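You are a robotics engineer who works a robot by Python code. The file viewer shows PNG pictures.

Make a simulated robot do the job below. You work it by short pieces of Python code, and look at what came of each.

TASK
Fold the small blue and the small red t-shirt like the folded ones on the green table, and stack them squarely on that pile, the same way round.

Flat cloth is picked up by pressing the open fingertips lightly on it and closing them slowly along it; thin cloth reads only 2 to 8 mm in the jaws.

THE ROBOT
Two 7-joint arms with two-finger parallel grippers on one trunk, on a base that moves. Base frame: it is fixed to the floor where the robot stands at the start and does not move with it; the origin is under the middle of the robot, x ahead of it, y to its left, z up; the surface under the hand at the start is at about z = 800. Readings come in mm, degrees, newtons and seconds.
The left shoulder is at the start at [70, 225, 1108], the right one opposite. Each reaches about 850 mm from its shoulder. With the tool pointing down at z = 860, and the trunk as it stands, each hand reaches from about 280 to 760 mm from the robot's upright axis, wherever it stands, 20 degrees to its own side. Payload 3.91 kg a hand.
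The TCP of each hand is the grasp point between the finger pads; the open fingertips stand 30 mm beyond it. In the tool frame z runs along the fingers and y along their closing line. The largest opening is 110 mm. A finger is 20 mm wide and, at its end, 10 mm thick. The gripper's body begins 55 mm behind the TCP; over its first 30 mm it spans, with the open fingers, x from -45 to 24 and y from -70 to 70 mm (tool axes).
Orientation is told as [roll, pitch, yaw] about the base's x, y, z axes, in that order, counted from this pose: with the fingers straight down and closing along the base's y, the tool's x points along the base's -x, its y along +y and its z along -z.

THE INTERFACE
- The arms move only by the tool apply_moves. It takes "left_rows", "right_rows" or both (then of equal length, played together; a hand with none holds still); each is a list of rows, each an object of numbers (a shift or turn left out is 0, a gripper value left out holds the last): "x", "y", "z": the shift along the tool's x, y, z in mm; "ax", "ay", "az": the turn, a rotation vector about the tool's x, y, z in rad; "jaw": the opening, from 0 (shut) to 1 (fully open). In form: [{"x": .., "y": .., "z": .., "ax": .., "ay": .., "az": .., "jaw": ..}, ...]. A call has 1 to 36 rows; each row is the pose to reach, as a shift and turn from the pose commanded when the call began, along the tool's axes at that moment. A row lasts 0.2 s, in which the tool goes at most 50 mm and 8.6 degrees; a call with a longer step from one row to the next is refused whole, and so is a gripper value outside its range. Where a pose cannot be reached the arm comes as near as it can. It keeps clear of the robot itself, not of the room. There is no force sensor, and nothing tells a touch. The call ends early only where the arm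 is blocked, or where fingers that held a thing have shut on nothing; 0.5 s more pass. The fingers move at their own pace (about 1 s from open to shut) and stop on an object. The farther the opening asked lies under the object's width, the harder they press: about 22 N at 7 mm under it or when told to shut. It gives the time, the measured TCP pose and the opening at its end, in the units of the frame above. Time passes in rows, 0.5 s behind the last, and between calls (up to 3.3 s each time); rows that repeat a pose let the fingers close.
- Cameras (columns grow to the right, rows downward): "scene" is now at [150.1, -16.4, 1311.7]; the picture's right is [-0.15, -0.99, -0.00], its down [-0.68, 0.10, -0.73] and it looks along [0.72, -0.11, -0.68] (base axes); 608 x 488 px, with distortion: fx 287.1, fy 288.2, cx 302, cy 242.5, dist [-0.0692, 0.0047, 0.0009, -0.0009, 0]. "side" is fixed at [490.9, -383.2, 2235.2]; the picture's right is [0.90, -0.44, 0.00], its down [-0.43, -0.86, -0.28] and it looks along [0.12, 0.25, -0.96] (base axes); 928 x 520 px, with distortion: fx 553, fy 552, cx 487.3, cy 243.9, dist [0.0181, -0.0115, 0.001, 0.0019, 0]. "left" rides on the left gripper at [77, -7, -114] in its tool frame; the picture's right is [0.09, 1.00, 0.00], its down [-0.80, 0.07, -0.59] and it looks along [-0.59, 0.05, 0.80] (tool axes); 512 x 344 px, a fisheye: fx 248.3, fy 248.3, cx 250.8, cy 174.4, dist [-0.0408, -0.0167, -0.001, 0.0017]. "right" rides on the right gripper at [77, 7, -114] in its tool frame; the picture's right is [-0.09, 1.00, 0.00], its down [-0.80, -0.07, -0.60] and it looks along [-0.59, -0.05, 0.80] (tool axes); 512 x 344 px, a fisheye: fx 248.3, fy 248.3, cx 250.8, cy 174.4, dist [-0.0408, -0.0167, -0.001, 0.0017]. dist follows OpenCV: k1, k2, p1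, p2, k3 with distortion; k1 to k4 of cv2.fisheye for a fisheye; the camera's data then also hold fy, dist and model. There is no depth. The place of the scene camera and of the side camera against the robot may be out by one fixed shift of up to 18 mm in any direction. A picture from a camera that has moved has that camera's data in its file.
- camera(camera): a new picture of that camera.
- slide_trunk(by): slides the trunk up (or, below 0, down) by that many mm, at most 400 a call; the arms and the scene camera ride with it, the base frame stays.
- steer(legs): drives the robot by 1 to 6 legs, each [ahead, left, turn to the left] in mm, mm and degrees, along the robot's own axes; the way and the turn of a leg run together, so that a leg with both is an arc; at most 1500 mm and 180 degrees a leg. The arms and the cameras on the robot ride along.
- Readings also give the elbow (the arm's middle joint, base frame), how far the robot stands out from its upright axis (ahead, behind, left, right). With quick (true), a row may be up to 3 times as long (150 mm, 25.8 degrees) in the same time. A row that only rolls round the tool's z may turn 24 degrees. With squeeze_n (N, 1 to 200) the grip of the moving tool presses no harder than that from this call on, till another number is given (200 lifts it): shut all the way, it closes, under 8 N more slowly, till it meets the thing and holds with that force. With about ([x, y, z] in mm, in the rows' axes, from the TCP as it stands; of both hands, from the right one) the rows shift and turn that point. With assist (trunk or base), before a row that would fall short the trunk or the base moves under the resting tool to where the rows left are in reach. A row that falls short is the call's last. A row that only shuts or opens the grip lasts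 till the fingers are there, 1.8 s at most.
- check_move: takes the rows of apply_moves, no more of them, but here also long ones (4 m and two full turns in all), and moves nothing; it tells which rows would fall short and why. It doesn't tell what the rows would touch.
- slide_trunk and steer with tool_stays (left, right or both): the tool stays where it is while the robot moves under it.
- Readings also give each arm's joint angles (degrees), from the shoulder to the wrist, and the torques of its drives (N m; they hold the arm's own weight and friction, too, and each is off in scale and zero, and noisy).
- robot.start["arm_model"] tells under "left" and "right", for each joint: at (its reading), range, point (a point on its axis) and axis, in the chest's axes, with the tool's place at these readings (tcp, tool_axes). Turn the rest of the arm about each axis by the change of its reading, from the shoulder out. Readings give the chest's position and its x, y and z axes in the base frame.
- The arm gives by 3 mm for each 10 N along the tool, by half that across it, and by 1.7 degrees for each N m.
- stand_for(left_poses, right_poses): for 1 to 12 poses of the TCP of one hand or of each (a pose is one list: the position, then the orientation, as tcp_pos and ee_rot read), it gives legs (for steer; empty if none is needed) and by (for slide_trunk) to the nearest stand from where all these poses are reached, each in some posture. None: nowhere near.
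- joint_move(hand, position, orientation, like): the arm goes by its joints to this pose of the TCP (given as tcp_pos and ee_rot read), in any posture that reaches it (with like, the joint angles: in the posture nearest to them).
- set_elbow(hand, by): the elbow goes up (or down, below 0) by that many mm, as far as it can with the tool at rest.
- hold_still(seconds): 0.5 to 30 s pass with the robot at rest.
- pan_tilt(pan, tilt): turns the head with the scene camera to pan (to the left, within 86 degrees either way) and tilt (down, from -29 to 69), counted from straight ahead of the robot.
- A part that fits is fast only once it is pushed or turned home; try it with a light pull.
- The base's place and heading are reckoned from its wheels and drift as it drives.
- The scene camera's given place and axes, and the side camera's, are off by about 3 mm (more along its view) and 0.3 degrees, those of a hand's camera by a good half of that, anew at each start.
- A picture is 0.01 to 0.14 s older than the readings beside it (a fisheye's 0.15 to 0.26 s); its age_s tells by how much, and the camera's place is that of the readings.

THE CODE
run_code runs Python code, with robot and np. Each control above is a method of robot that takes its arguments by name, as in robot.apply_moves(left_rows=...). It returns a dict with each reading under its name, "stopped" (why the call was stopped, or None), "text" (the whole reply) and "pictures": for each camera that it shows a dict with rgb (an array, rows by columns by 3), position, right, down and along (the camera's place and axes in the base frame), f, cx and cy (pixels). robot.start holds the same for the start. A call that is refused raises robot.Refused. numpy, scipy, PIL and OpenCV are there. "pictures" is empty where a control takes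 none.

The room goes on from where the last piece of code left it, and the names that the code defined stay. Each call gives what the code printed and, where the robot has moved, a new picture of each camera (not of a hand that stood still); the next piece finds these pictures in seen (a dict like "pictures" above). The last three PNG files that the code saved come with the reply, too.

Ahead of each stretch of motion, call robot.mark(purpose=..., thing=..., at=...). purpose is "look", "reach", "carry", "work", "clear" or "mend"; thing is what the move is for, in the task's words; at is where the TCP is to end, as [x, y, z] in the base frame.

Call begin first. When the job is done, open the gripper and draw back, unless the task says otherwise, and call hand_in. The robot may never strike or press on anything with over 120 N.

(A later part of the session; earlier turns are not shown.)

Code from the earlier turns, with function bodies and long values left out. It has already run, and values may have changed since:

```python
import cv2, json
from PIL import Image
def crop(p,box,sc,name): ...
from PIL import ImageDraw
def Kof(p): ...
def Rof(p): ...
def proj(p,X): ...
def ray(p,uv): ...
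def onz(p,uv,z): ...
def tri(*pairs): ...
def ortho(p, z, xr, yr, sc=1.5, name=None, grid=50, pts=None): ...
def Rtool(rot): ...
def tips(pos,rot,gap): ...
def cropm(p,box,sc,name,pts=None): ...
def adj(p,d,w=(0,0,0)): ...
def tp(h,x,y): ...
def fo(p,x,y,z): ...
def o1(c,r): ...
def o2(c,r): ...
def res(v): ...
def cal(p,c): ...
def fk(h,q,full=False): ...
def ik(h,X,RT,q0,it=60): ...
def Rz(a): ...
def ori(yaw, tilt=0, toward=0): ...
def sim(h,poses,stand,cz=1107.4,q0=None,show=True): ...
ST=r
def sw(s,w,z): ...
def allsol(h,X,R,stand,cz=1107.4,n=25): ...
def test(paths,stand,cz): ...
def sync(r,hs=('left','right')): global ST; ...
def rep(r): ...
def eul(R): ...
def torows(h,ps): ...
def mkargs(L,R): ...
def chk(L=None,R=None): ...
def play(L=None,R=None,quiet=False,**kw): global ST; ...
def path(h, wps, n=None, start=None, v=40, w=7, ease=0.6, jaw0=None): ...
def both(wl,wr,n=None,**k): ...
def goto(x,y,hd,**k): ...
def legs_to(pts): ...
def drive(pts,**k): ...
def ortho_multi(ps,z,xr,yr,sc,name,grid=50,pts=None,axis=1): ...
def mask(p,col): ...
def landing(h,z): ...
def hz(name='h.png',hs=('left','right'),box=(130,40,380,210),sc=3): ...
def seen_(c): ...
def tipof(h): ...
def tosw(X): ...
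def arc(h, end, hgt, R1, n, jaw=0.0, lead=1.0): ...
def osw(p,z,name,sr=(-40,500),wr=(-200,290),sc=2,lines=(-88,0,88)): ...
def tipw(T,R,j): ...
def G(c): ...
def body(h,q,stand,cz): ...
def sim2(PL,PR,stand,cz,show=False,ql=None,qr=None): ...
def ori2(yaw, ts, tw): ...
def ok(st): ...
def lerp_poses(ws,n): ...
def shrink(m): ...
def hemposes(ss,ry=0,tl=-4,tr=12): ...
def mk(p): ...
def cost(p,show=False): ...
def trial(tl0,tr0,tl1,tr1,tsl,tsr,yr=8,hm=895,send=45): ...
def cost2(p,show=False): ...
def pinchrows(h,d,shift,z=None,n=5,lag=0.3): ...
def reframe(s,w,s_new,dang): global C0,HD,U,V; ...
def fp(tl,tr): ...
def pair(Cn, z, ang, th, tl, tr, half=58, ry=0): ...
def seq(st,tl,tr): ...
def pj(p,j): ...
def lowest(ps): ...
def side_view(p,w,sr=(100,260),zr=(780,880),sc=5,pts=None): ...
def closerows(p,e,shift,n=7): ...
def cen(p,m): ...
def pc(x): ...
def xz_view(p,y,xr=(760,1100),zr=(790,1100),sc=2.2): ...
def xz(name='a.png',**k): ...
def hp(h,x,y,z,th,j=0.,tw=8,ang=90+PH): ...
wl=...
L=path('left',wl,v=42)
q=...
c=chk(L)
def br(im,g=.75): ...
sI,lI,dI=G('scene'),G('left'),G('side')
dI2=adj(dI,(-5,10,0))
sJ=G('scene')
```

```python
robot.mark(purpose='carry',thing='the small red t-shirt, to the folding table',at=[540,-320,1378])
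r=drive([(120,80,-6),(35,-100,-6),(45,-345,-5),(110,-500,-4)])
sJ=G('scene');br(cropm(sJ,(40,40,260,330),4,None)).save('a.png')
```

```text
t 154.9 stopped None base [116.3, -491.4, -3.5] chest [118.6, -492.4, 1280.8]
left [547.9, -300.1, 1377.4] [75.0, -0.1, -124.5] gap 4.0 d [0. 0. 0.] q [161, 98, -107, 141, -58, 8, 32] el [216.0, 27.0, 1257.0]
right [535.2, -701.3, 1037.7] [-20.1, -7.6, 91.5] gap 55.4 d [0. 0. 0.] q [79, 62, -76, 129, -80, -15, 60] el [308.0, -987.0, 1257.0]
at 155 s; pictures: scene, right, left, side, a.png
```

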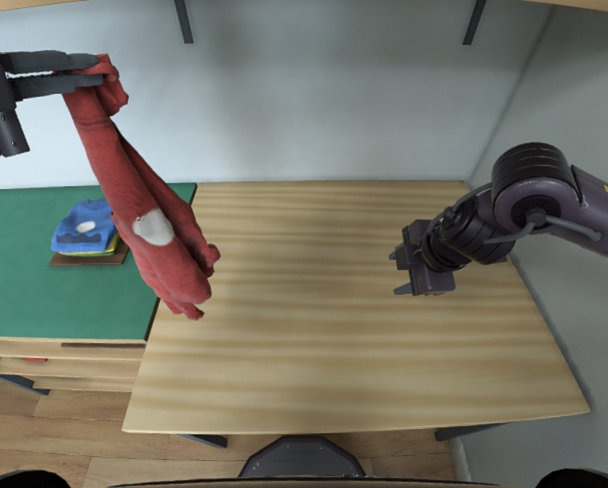

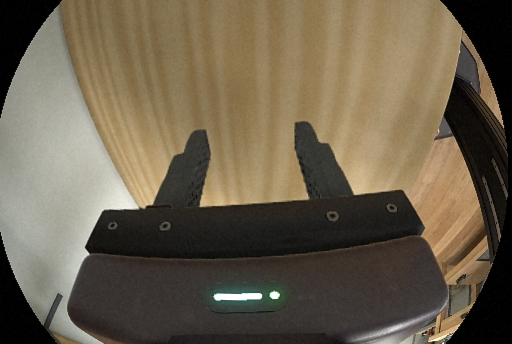

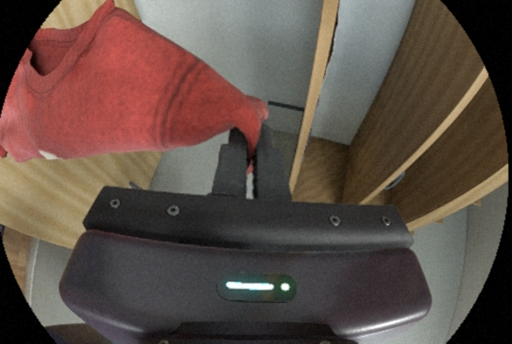

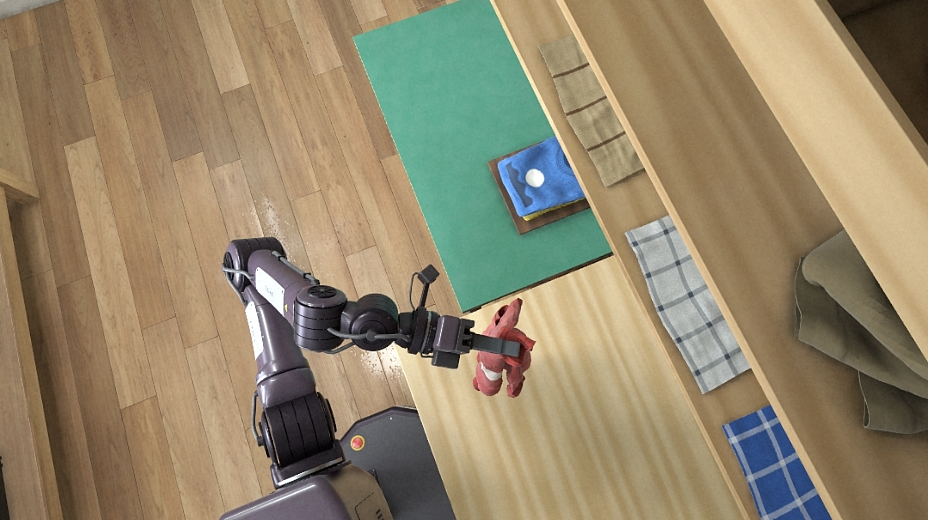

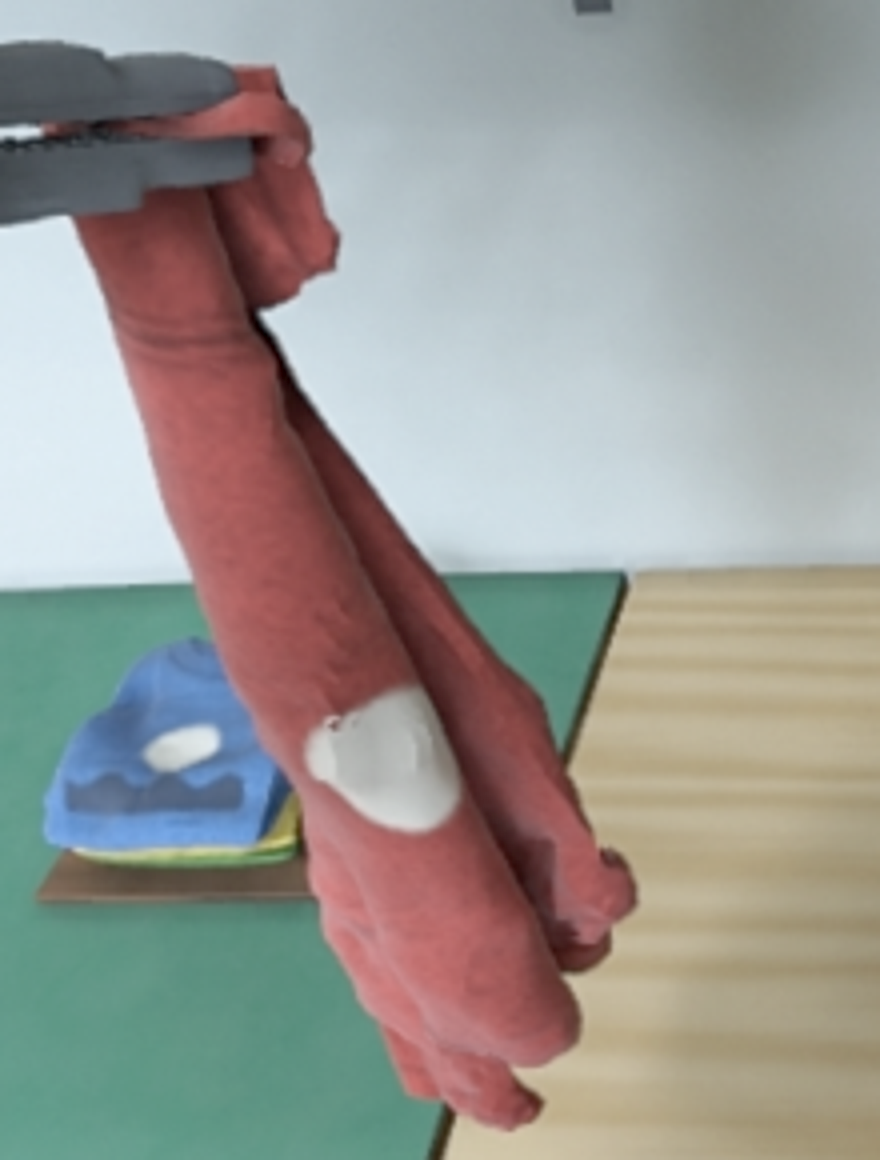

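```python
dJ=G('side')
print(onz(sJ,[(122.5,429),(589,410)],800).round(1),onz(dJ,[(395,344)],800).round(1))
a=br(cropm(sJ,(150,220,240,330),8,None));b=br(cropm(dJ,(455,290,545,400),8,None))
Image.fromarray(np.concatenate([np.array(a),np.array(b)],1)).save('a.png')
```

```text
[[  341.4  -139.7   800. ]
 [  294.1 -1129.4   800. ]] [[ 343.9 -153.5  800. ]]
at 159 s; pictures: a.png
```

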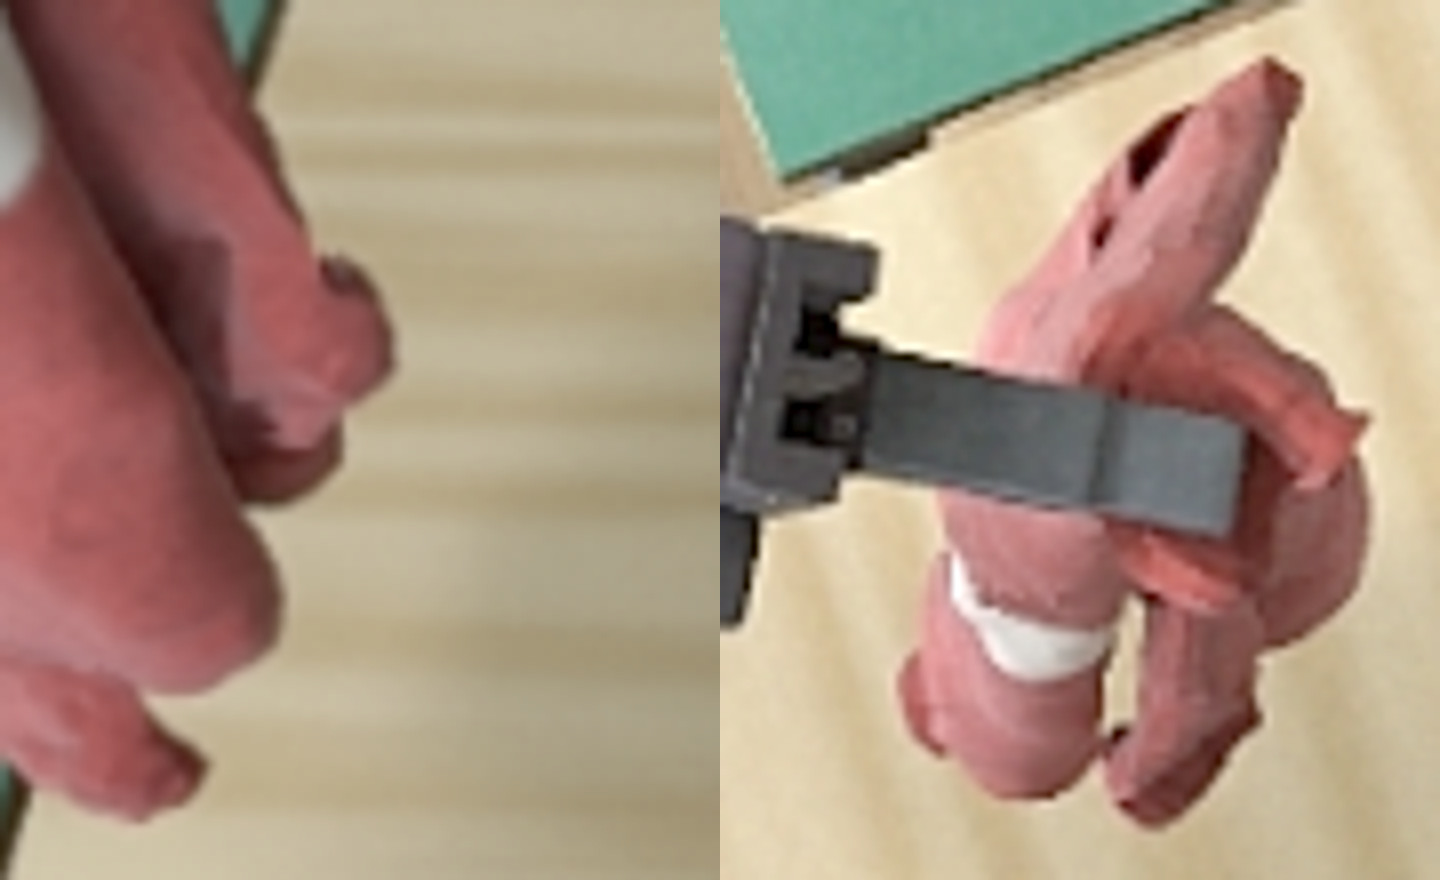

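```python
OFF=(-2,14,0)
print(tri((sJ,(219,256)),(adj(dJ,OFF),(514,397))),tri((sJ,(208,276)),(adj(dJ,OFF),(509,393))),tipof('left'))
HD=-3.5
wl=[tipw([575,-430,1385],ori(-125,75,-35),0)]
wr=[tipw([560,-660,1040],ori(90+HD,35,80),.55),tipw([545,-610,1075],ori(90+HD,65,90+HD),.55)]
L,R=both(wl,wr,v=25)
print(len(L),sim2(L[::3],R[::3],ST['robot x, y, heading'],1281,True,ql=ST['left_joint angles'],qr=ST['right_joint angles']))
c=chk(L,R)
if 'fall short' not in c['text']:
    robot.mark(purpose='reach',thing='the small red t-shirt, hem corner',at=[545,-520,1075])
    r=play(L,R)
```

```text
(array([ 542.2, -385.9, 1096.7]), [1.8, 1.8]) (array([ 534.1, -367.6, 1059.6]), [10.1, 10.1]) [ 571.77366731 -316.52436071 1369.63544047]
[133.  96. -82. 141. -54.   8.  33.] [ 93.  64. -92. 127. -71.  -9.  59.] (0, 0, 340) ymin -1046.0
[126.  89. -75. 142. -54.   3.  39.] [ 93.  66. -92. 119. -64.   9.  54.] (0, 0, 340) ymin -1050.0
[123.  79. -70. 141. -57.  -3.  46.] [ 86.  69. -88. 113. -52.  27.  53.] (0, 0, 340) ymin -1057.0
[122.  71. -69. 140. -61.  -7.  50.] [ 75.  72. -84. 114. -37.  37.  54.] (0, 0, 336) ymin -1063.0
11 [(0, 0, 340), (0, 0, 340), (0, 0, 340), (0, 0, 336)]
every row is in reach
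t 162.4 stopped None base [116.3, -491.4, -3.5] chest [118.1, -492.7, 1281.6]
left [550.2, -413.5, 1393.2] [75.0, 0.0, -124.8] gap 4.0 d [-1.1 -0.1  0.4] q [146, 71, -93, 141, -54, -6, 54] el [282.0, 1.0, 1378.0]
right [542.8, -637.3, 1088.2] [0.2, -64.7, 86.1] gap 61.4 d [-0.5 -0.2  0.5] q [60, 72, -68, 115, -41, 36, 53] el [252.0, -1006.0, 1234.0]
EXTRA ["left joints allow a turn about the tool's z of: [220.0, -120.0]", "right joints allow a turn about the tool's z of: [120.0, -230.0]"]
at 162 s; pictures: scene, right, left, side
```

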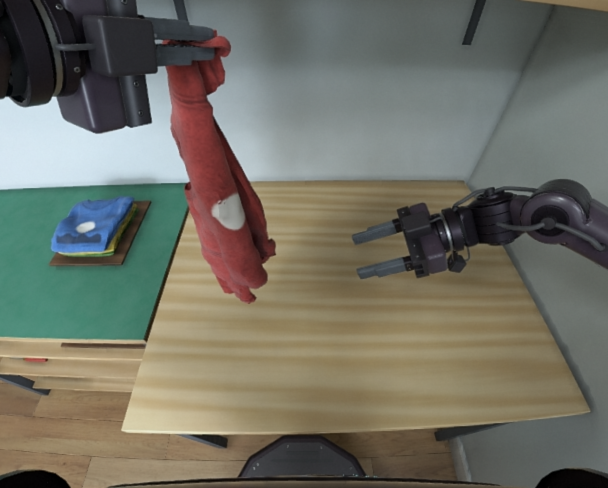

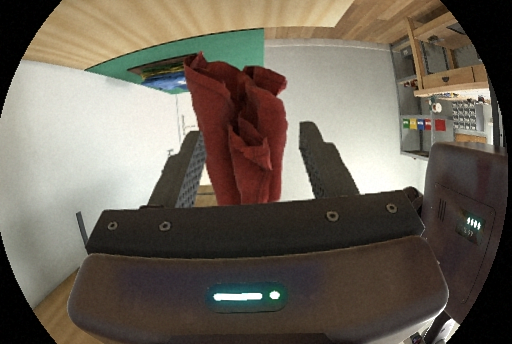

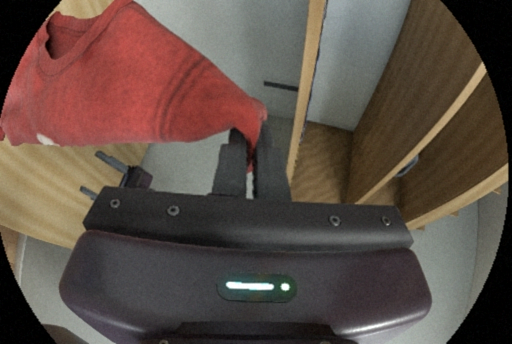

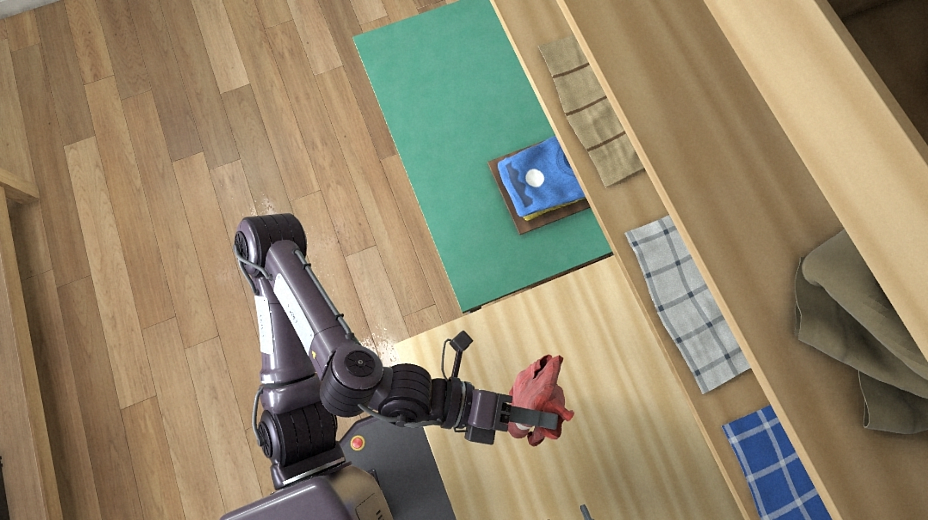

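```python
def Gavg(c,n=4):
    ps=[G(c) for i in range(n)];p=dict(ps[-1]);p['rgb']=np.mean([q['rgb'] for q in ps],0).astype(np.uint8);return p
rK,sK,dK=Gavg('right'),Gavg('scene'),adj(Gavg('side'),OFF)
br(cropm(rK,(170,40,310,210),7,None),.55).rotate(180).save('a.png')
a=br(cropm(sK,(200,200,290,310),8,None));b=br(cropm(dK,(495,345,585,455),8,None))
Image.fromarray(np.concatenate([np.array(a),np.array(b)],1)).save('b.png')
```

```text
at 164 s; pictures: a.png, b.png
```

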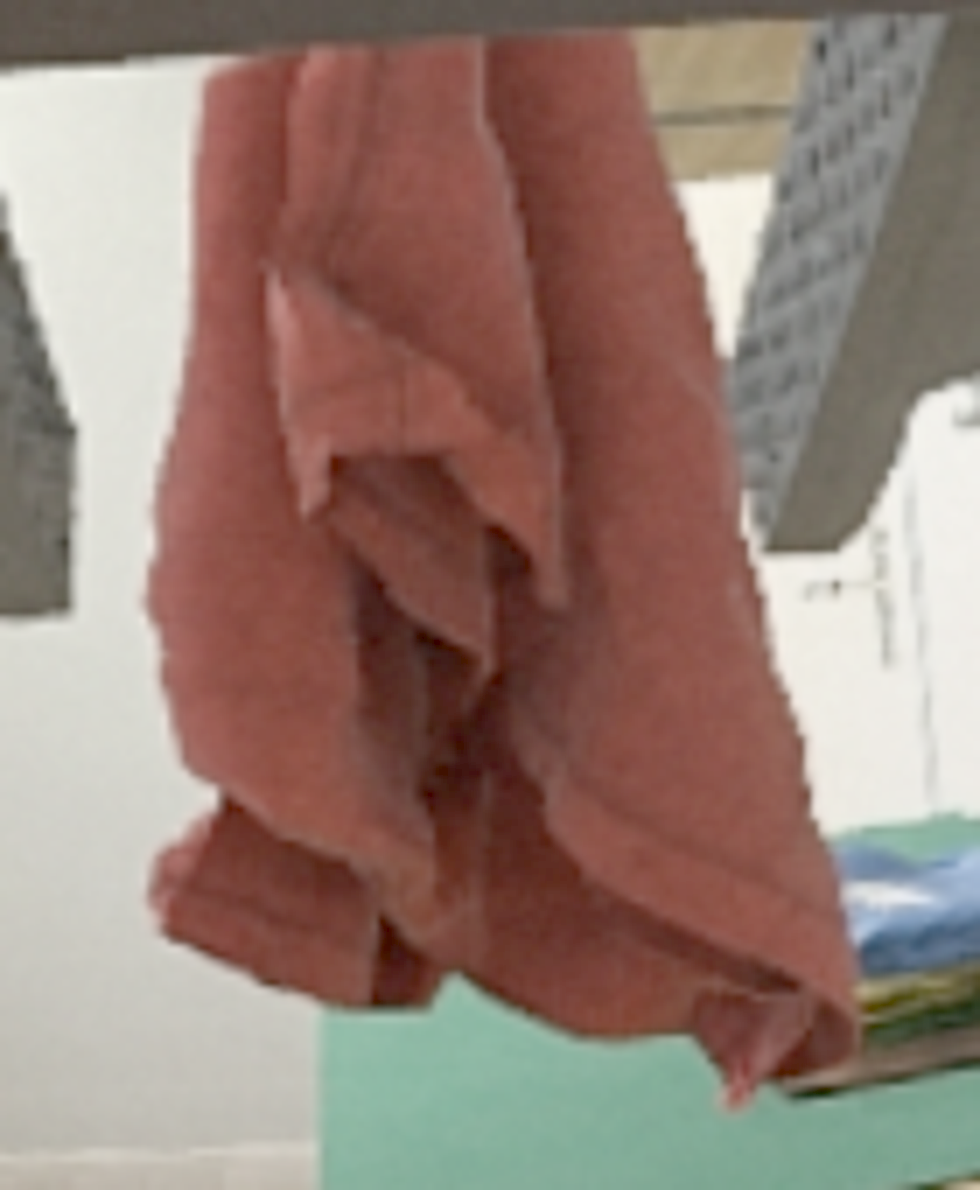

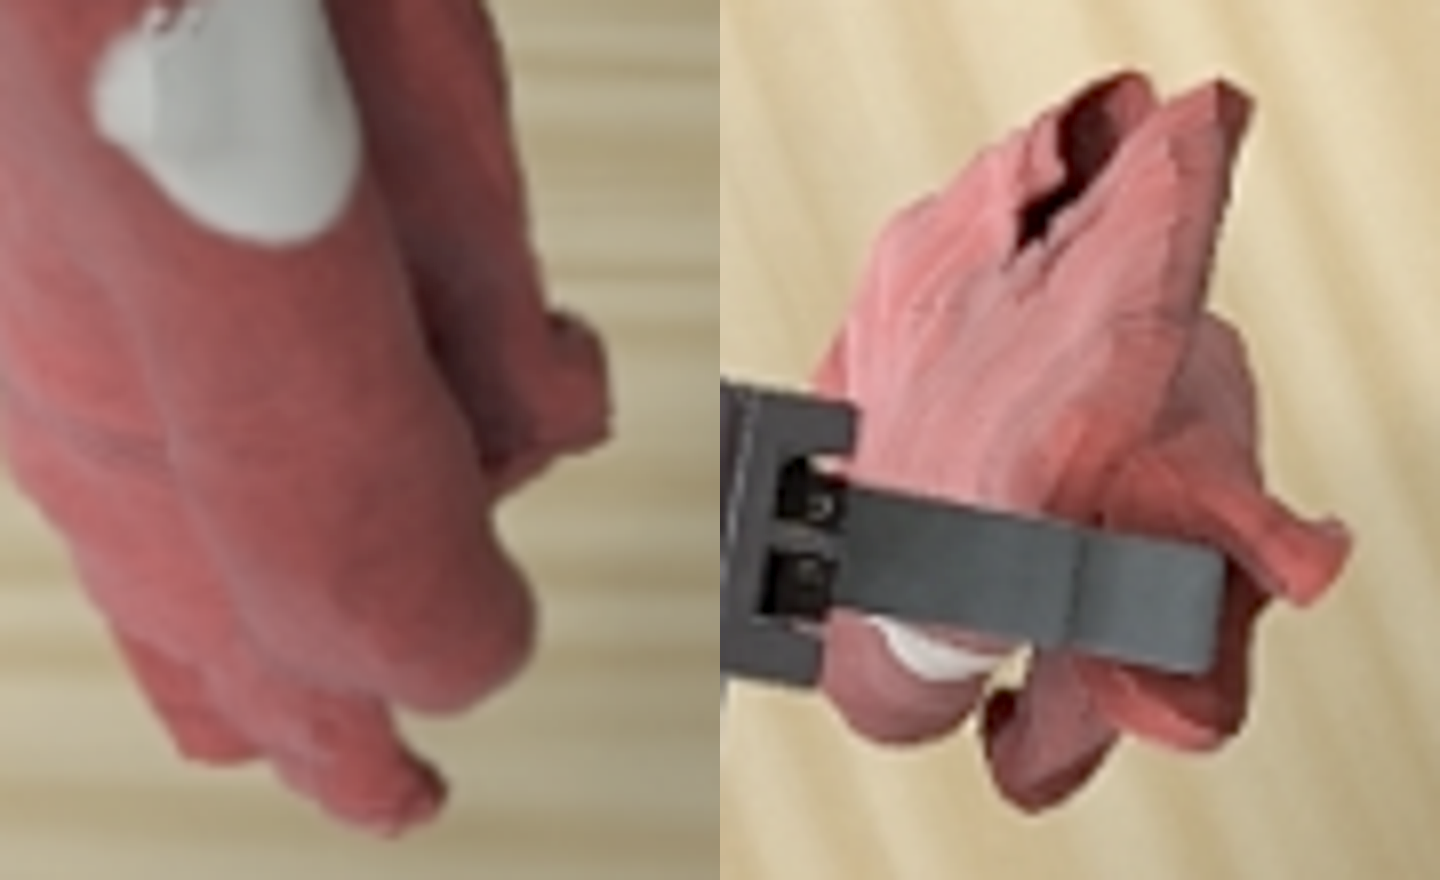

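```python
def rc(x,y): return (310-x/7-.5,210-y/7-.5)
print('seam end',tri((rK,rc(400,452)),(sK,(275.8,253.9)),(dK,(533.3,445.8))),tri((rK,rc(400,452)),(sK,(275.8,253.9))))
print('ridge near tip',tri((rK,rc(270,270)),(dK,(527.5,432))),tri((rK,rc(270,270)),(sK,(268,239.5))))
print('far end',tri((rK,rc(565,605)),(dK,(544,436))))
print('front lobe',tri((rK,rc(200,770)),(sK,(264,285)),(dK,(518,437.5))))
Image.fromarray(np.concatenate([ortho(dK,1100,(470,640),(-540,-380),4),ortho(sK,1100,(470,640),(-540,-380),4)],1)).save('a.png')
ortho_multi([dK,sK],1100,(470,640),(-540,-380),4,'a.png',grid=20)
```

```text
seam end (array([ 546.5, -481.2, 1088.9]), [11.3, 5.7, 12.0]) (array([ 554.5, -475.7, 1086.2]), [4.9, 4.9])
ridge near tip (array([ 537.3, -455.5, 1126.1]), [1.8, 1.8]) (array([ 541.5, -465.8, 1126.6]), [3.5, 3.5])
far end (array([ 573.8, -483.5, 1059.7]), [9.5, 9.5])
front lobe (array([ 518.6, -457.2, 1036.7]), [1.9, 6.1, 6.0])
at 164 s; pictures: a.png
```

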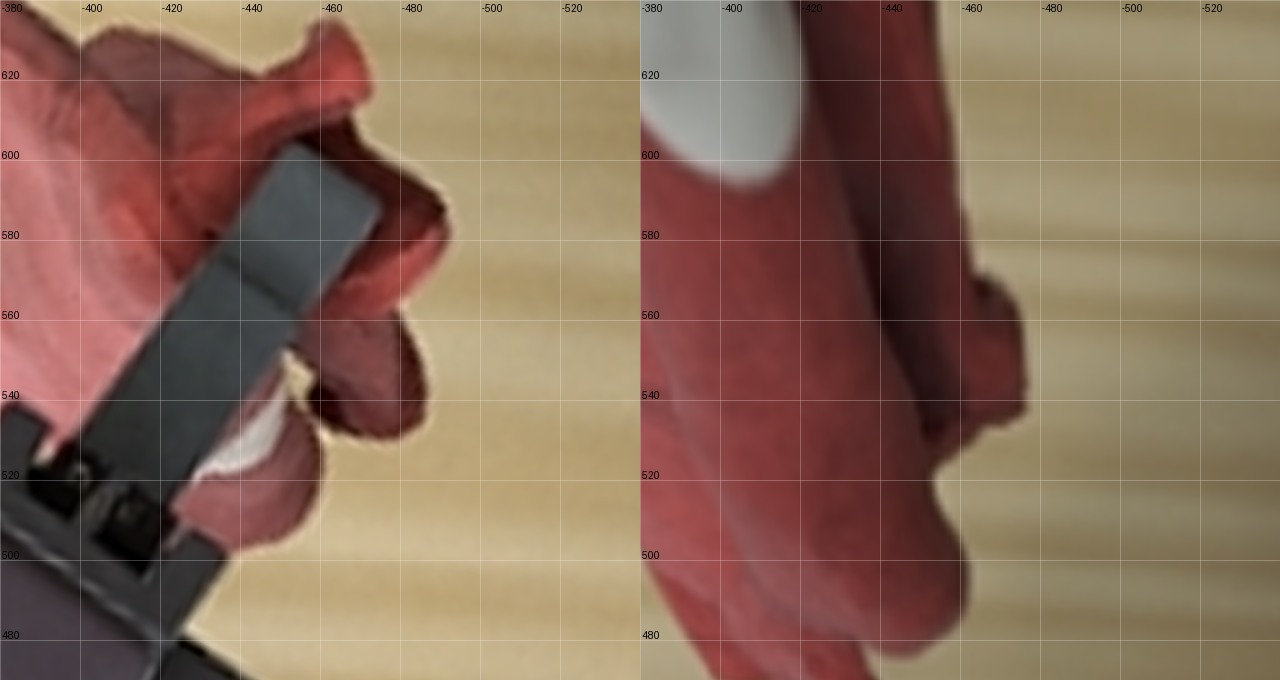

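```python
Rg=ori(90+HD,78,90+HD)
R=path('right',[tipw([554,-505,1108],Rg,.5)],v=25)
c=chk(None,R)
if 'fall short' not in c['text']:
    r=play(None,R)
    rK,sK=Gavg('right',2),Gavg('scene',2)
    tg=np.array([[554.5,-475.7,1086.2]])
    a=br(cropm(rK,(180,60,320,200),6,None,tg),.55).rotate(180);b=br(cropm(sK,(230,200,335,305),8,None,np.r_[tg,tips(ST['right_tcp_pos'],ST['right_ee_rot'],55)]))
    Image.fromarray(np.concatenate([np.array(a),np.array(b)],1)).save('a.png')
```

```text
every row is in reach
t 166.2 stopped None base [116.3, -491.4, -3.5] chest [118.4, -492.1, 1280.8]
left [550.9, -412.8, 1392.8] [75.0, -0.1, -124.8] gap 4.0 d [-0.4  0.6  0. ] q [146, 71, -93, 141, -54, -6, 54] el [282.0, 1.0, 1377.0]
right [551.7, -533.6, 1114.6] [0.1, -77.7, 86.5] gap 55.4 d [-0.5  0.7  0.4] q [56, 59, -68, 115, -27, 30, 60] el [299.0, -978.0, 1193.0]
EXTRA ["right joints allow a turn about the tool's z of: [120.0, -240.0]"]
at 166 s; pictures: scene, right, side, a.png
```

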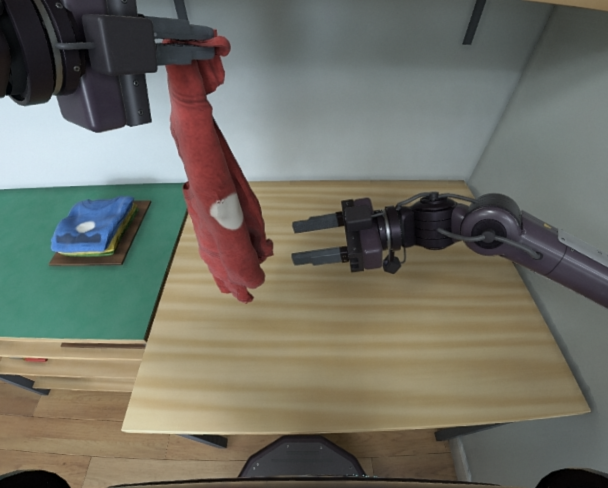

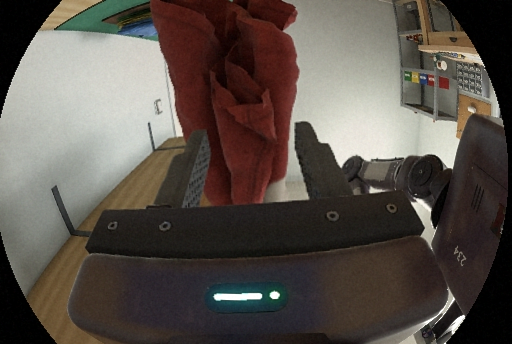

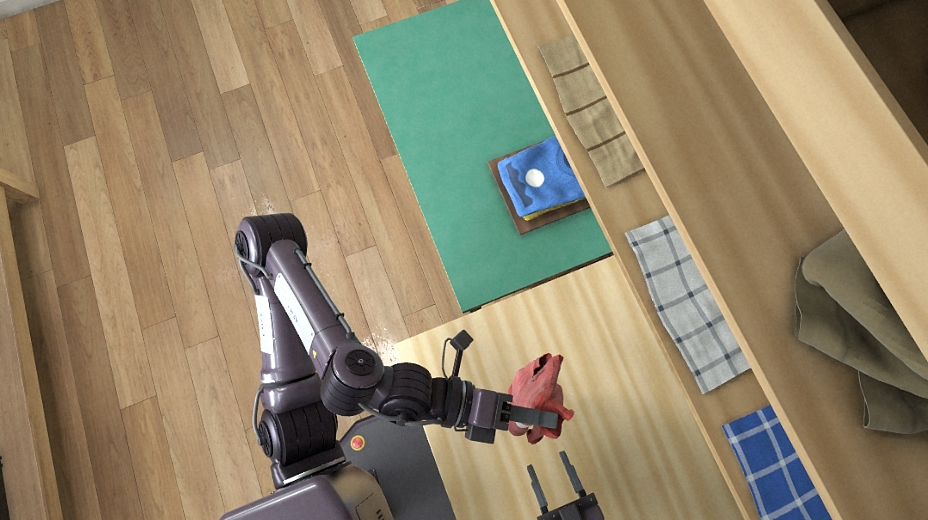

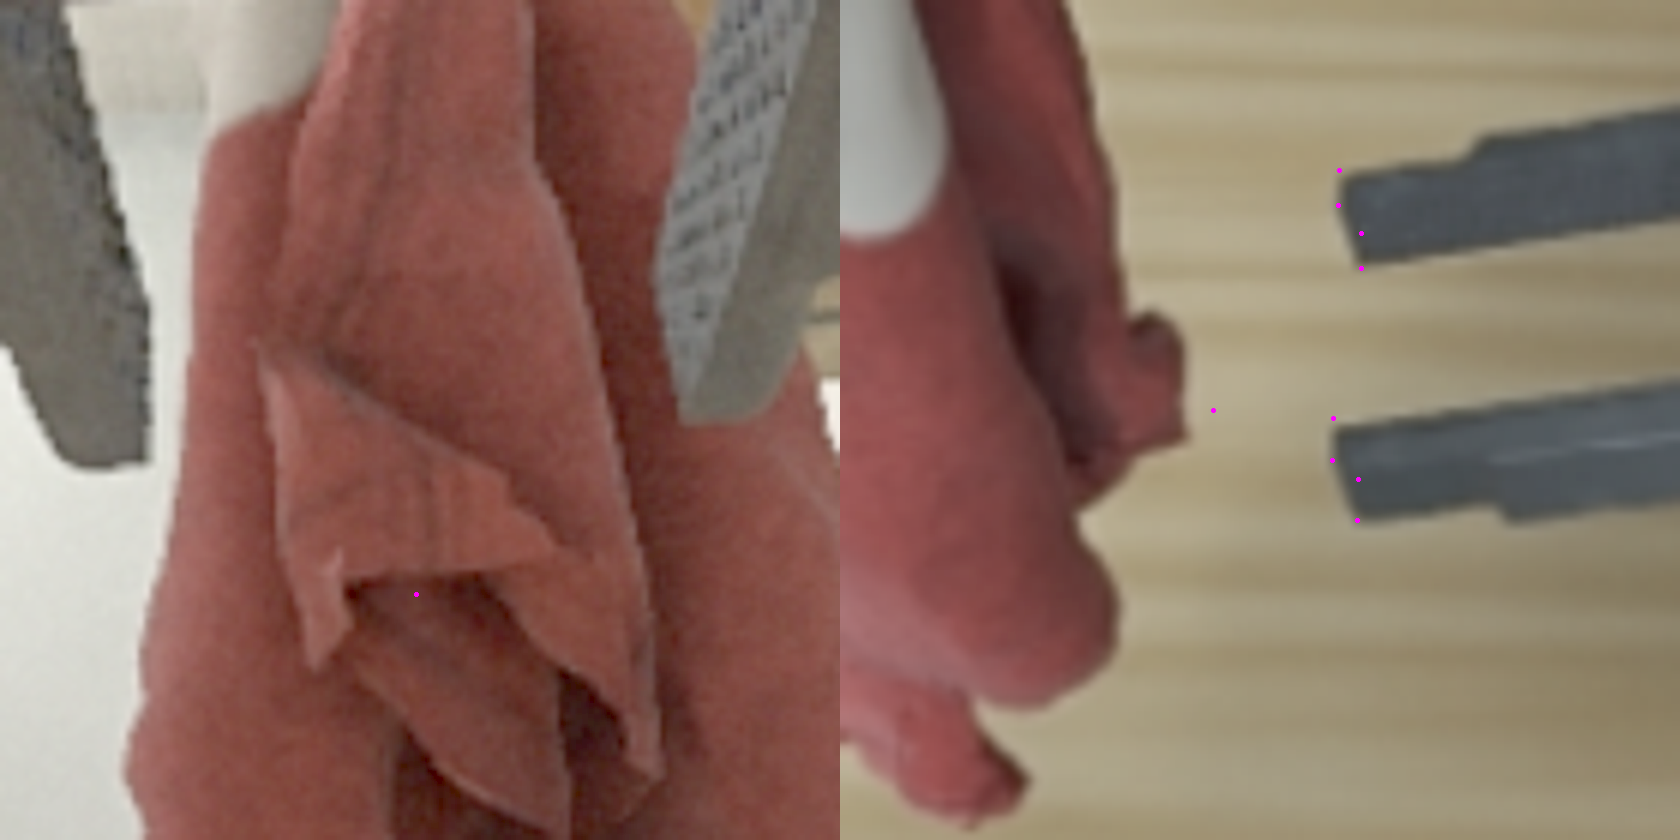

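```python
X,e=tri((rK,(246.2,104)),(sK,(272.6,247.5)));print(X,e)
print(tri((rK,(320-340/6-.5,200-555/6-.5)),(sK,(272.8,254))),tri((rK,(320-265/6-.5,200-350/6-.5)),(sK,(265,236))),tri((rK,(320-655/6-.5,200-780/6-.5)),(dK,(544,436))))
tgt=np.array([X[0]+2,X[1]+25,X[2]+13])
R=path('right',[tipw(tgt,Rg,.5)],n=5)
R+=closerows(R[-1],np.zeros(3),0,n=4)
c=chk(None,R)
if 'fall short' not in c['text'] and e[0]<3:
    robot.mark(purpose='reach',thing='the small red t-shirt, hem corner',at=R[-1][0].round().tolist())
    r=play(None,R)
    a=br(cropm(G('right'),(180,60,320,200),6,None),.55).rotate(180);b=br(cropm(G('scene'),(220,200,325,305),8,None))
    Image.fromarray(np.concatenate([np.array(a),np.array(b)],1)).save('a.png')
```

```text
[ 558.6 -470.  1089.7] [0.3, 0.3]
(array([ 544.8, -470.6, 1092.1]), [1.0, 1.0]) (array([ 542.7, -460.6, 1128.6]), [6.6, 6.6]) (array([ 572.2, -483.6, 1058.5]), [7.9, 7.9])
every row is in reach
t 175.1 stopped None base [116.3, -491.4, -3.5] chest [118.7, -491.6, 1280.8]
left [551.2, -412.3, 1392.7] [75.0, -0.1, -124.8] gap 4.0 d [-0.1  1.1 -0.1] q [146, 71, -93, 141, -54, -6, 54] el [282.0, 1.0, 1377.0]
right [558.8, -473.9, 1109.4] [0.6, -78.0, 86.0] gap 3.3 d [-0.   0.4  0.5] q [57, 49, -69, 112, -27, 22, 60] el [337.0, -946.0, 1171.0]
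EXTRA ["right joints allow a turn about the tool's z of: [120.0, -260.0]"]
at 175 s; pictures: scene, right, side, a.png
```

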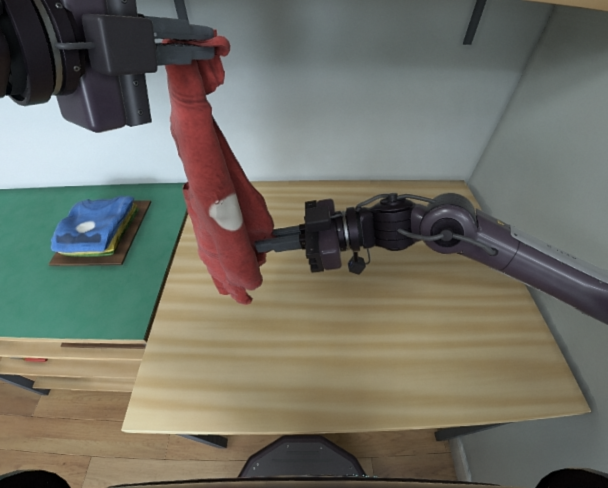

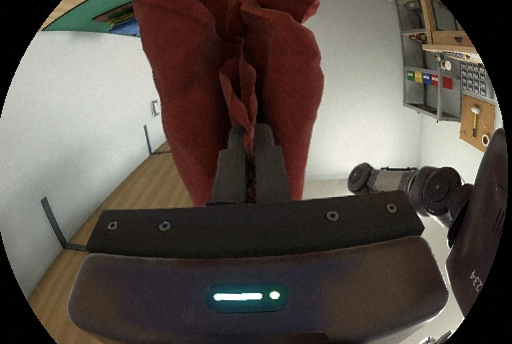

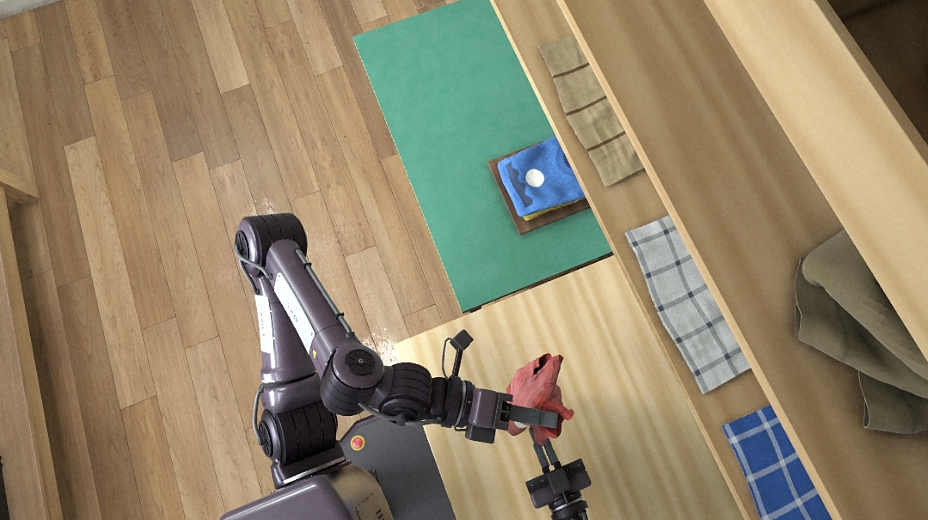

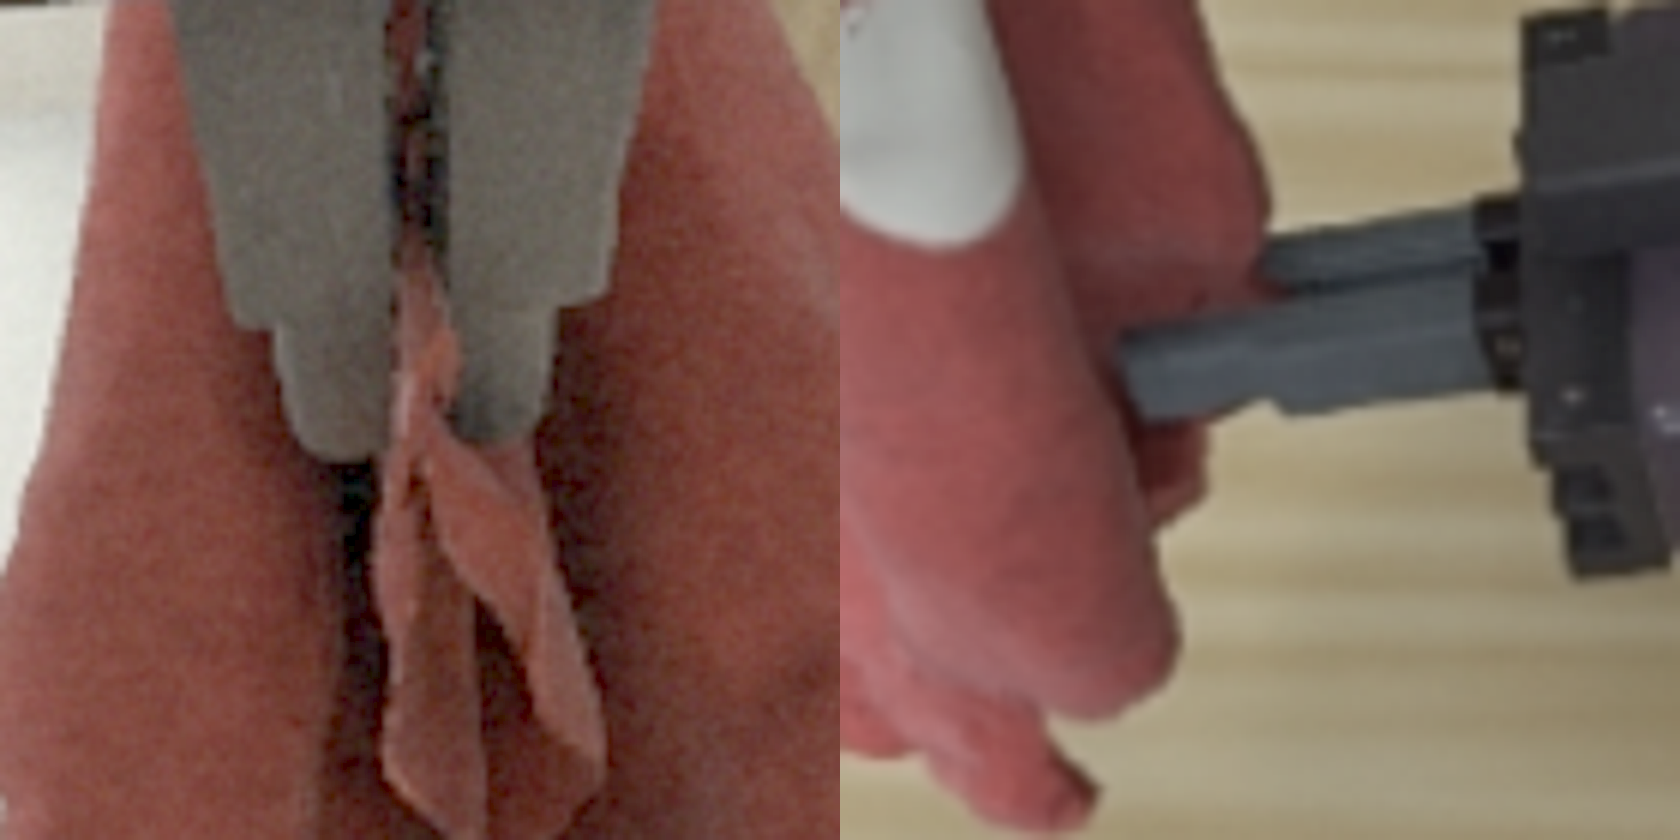

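```python
wl=[tipw([590,-395,1345],ori(-105,70,-17),0),tipw([605,-370,1300],ori(HD-90,65,HD),0)]
wr=[tipw([572,-570,1160],ori(90+HD,50,45),0),tipw([588,-655,1255],ori(90+HD,65,HD),0)]
L,R=both(wl,wr,v=25,w=6)
print(len(L),[int(np.linalg.norm((a[0]+30*a[1][:,2])-(b[0]+30*b[1][:,2]))) for a,b in zip(L,R)])
sim2(L[::4]+[L[-1]],R[::4]+[R[-1]],ST['robot x, y, heading'],1281,True,ql=ST['left_joint angles'],qr=ST['right_joint angles'])
c=chk(L,R)
if 'fall short' not in c['text']:
    robot.mark(purpose='work',thing='the small red t-shirt, spread it',at=R[-1][0].round().tolist())
    r=play(L,R)
    br(cropm(G('scene'),(130,40,480,330),4,None)).save('a.png')
```

```text
20 [280, 277, 274, 270, 266, 263, 260, 258, 256, 256, 256, 258, 260, 264, 268, 272, 277, 281, 285, 289]
[133.  70. -80. 140. -58.  -7.  53.] [ 57.  50. -68. 113. -28.  21.  60.] (0, 0, 228) ymin -1005.0
[131.  67. -77. 141. -65. -10.  59.] [ 63.  58. -66. 122. -36.  10.  62.] (0, 0, 215) ymin -1031.0
[137.  63. -83. 141. -72. -13.  69.] [ 77.  63. -64. 132. -53.  -5.  68.] (0, 0, 206) ymin -1044.0
[146.  56. -95. 142. -77. -15.  80.] [105.  60. -78. 140. -69. -18.  81.] (0, 0, 200) ymin -1035.0
[ 151.   50. -103.  141.  -79.  -16.   89.] [ 140.   47. -106.  143.  -74.  -22.   96.] (0, 0, 195) ymin -992.0
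[ 152.   47. -107.  140.  -79.  -16.   92.] [ 149.   39. -112.  143.  -77.  -23.  102.] (0, 0, 171) ymin -957.0
every row is in reach
t 179.7 stopped None base [116.3, -491.4, -3.5] chest [118.3, -491.8, 1280.0]
left [577.3, -367.5, 1312.9] [65.2, -0.2, -93.6] gap 4.0 d [-0.6  0.8  0.2] q [153, 47, -106, 141, -80, -15, 93] el [315.0, -71.0, 1471.0]
right [560.2, -652.4, 1268.2] [-65.1, 0.1, 86.5] gap 3.3 d [-0.7  0.9  0.5] q [143, 40, -104, 143, -84, -24, 102] el [309.0, -909.0, 1469.0]
EXTRA ["left joints allow a turn about the tool's z of: [260.0, -80.0]", "right joints allow a turn about the tool's z of: [70.0, -270.0]"]
at 180 s; pictures: scene, right, left, side, a.png
```

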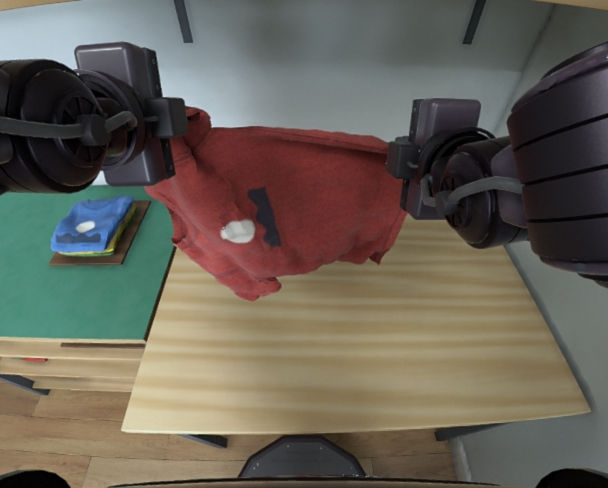

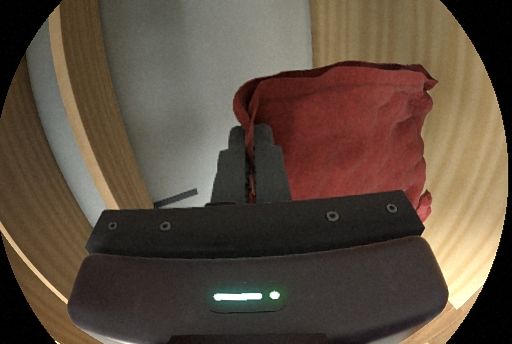

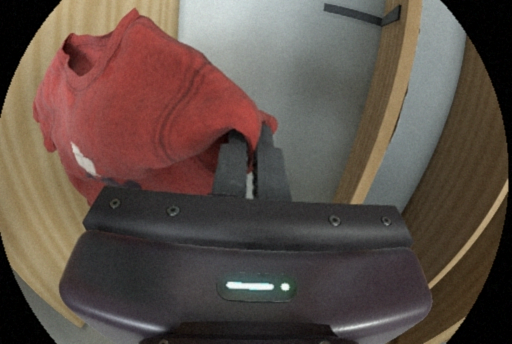

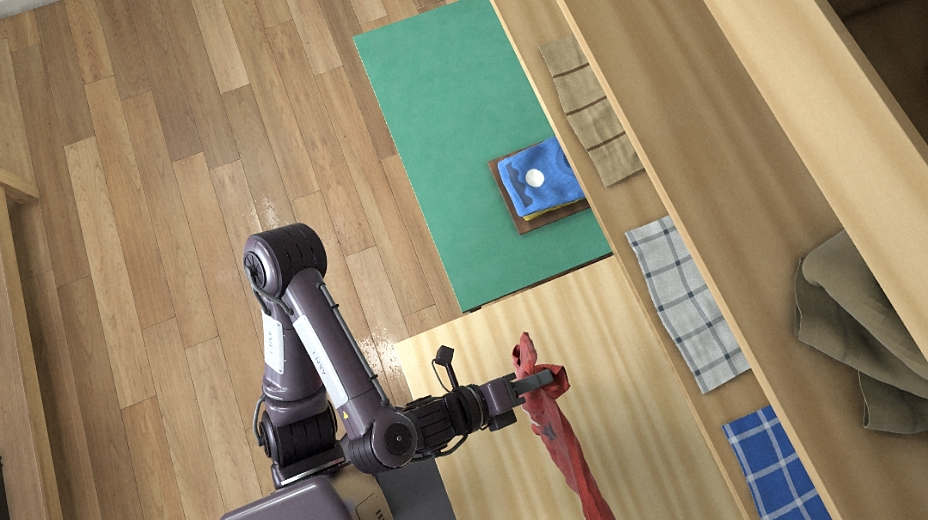

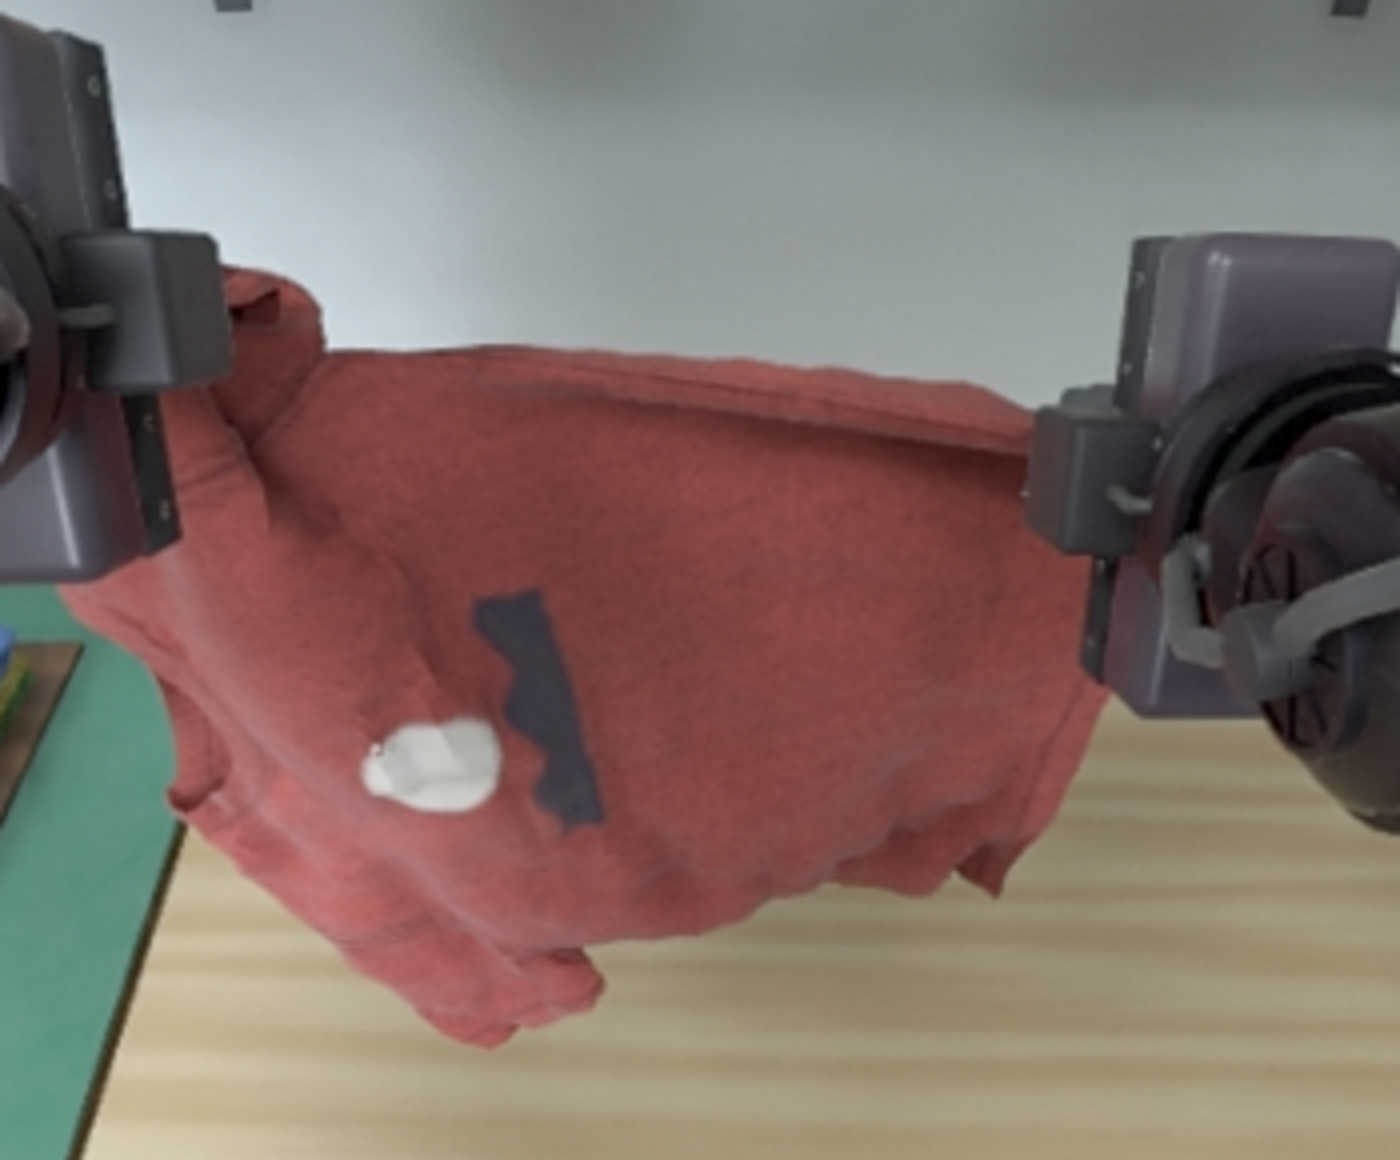

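```python
def plane_view(p,A,B,ar=(-200,420),zr=(800,1350),sc=1.6):
    d=(B-A)[:2];d=d/np.linalg.norm(d)
    a_=np.arange(ar[0],ar[1],1/sc);zs=np.arange(zr[1],zr[0],-1/sc);Ag,Zg=np.meshgrid(a_,zs)
    uv=proj(p,np.c_[A[:2]+Ag.ravel()[:,None]*d,Zg.ravel()]).astype(np.float32)
    im=cv2.remap(p['rgb'],uv[:,0].reshape(Ag.shape),uv[:,1].reshape(Ag.shape),cv2.INTER_CUBIC)
    I=br(im,.7);D=ImageDraw.Draw(I,'RGBA')
    for s in range(int(np.ceil(ar[0]/50))*50,ar[1],50): c=(s-ar[0])*sc;D.line([(c,0),(c,I.height)],fill=(255,255,255,70));D.text((c+2,2),str(s),fill=(0,0,0,255))
    for z in range(int(np.ceil(zr[0]/50))*50,zr[1],50): r_=(zr[1]-z)*sc;D.line([(0,r_),(I.width,r_)],fill=(255,255,255,70));D.text((2,r_-11),str(z),fill=(0,0,0,255))
    return I
sL,rL,lL=Gavg('scene',2),Gavg('right',2),Gavg('left',2)
plane_view(sL,tipof('left'),tipof('right')).save('a.png')
print('hem corner',tri((sL,(379.5,264)),(rL,(438,82))))
print('sleeve low',tri((sL,(252,301)),(lL,(36,122))),'collar low',tri((sL,(172,239)),(lL,(62,47))))
a=br(cropm(lL,(20,0,290,210),3,None),.65);b=br(cropm(rL,(200,30,470,240),3,None),.65)
Image.fromarray(np.concatenate([np.array(a),np.array(b)],1)).save('b.png')
print(ST['left_joint torques'],ST['right_joint torques'])
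```

```text
hem corner (array([ 576. , -675. ,  997.4]), [0.2, 0.2])
sleeve low (array([ 564.9, -414.6,  909.9]), [6.4, 6.4]) collar low (array([ 580.6, -299.7, 1097.4]), [1.1, 1.1])
[4.72, -2.6, 6.84, -4.9, -1.15, -0.97, 0.0] [7.99, -0.73, 5.55, -4.61, -1.26, -0.92, 0.01]
at 181 s; pictures: a.png, b.png
```

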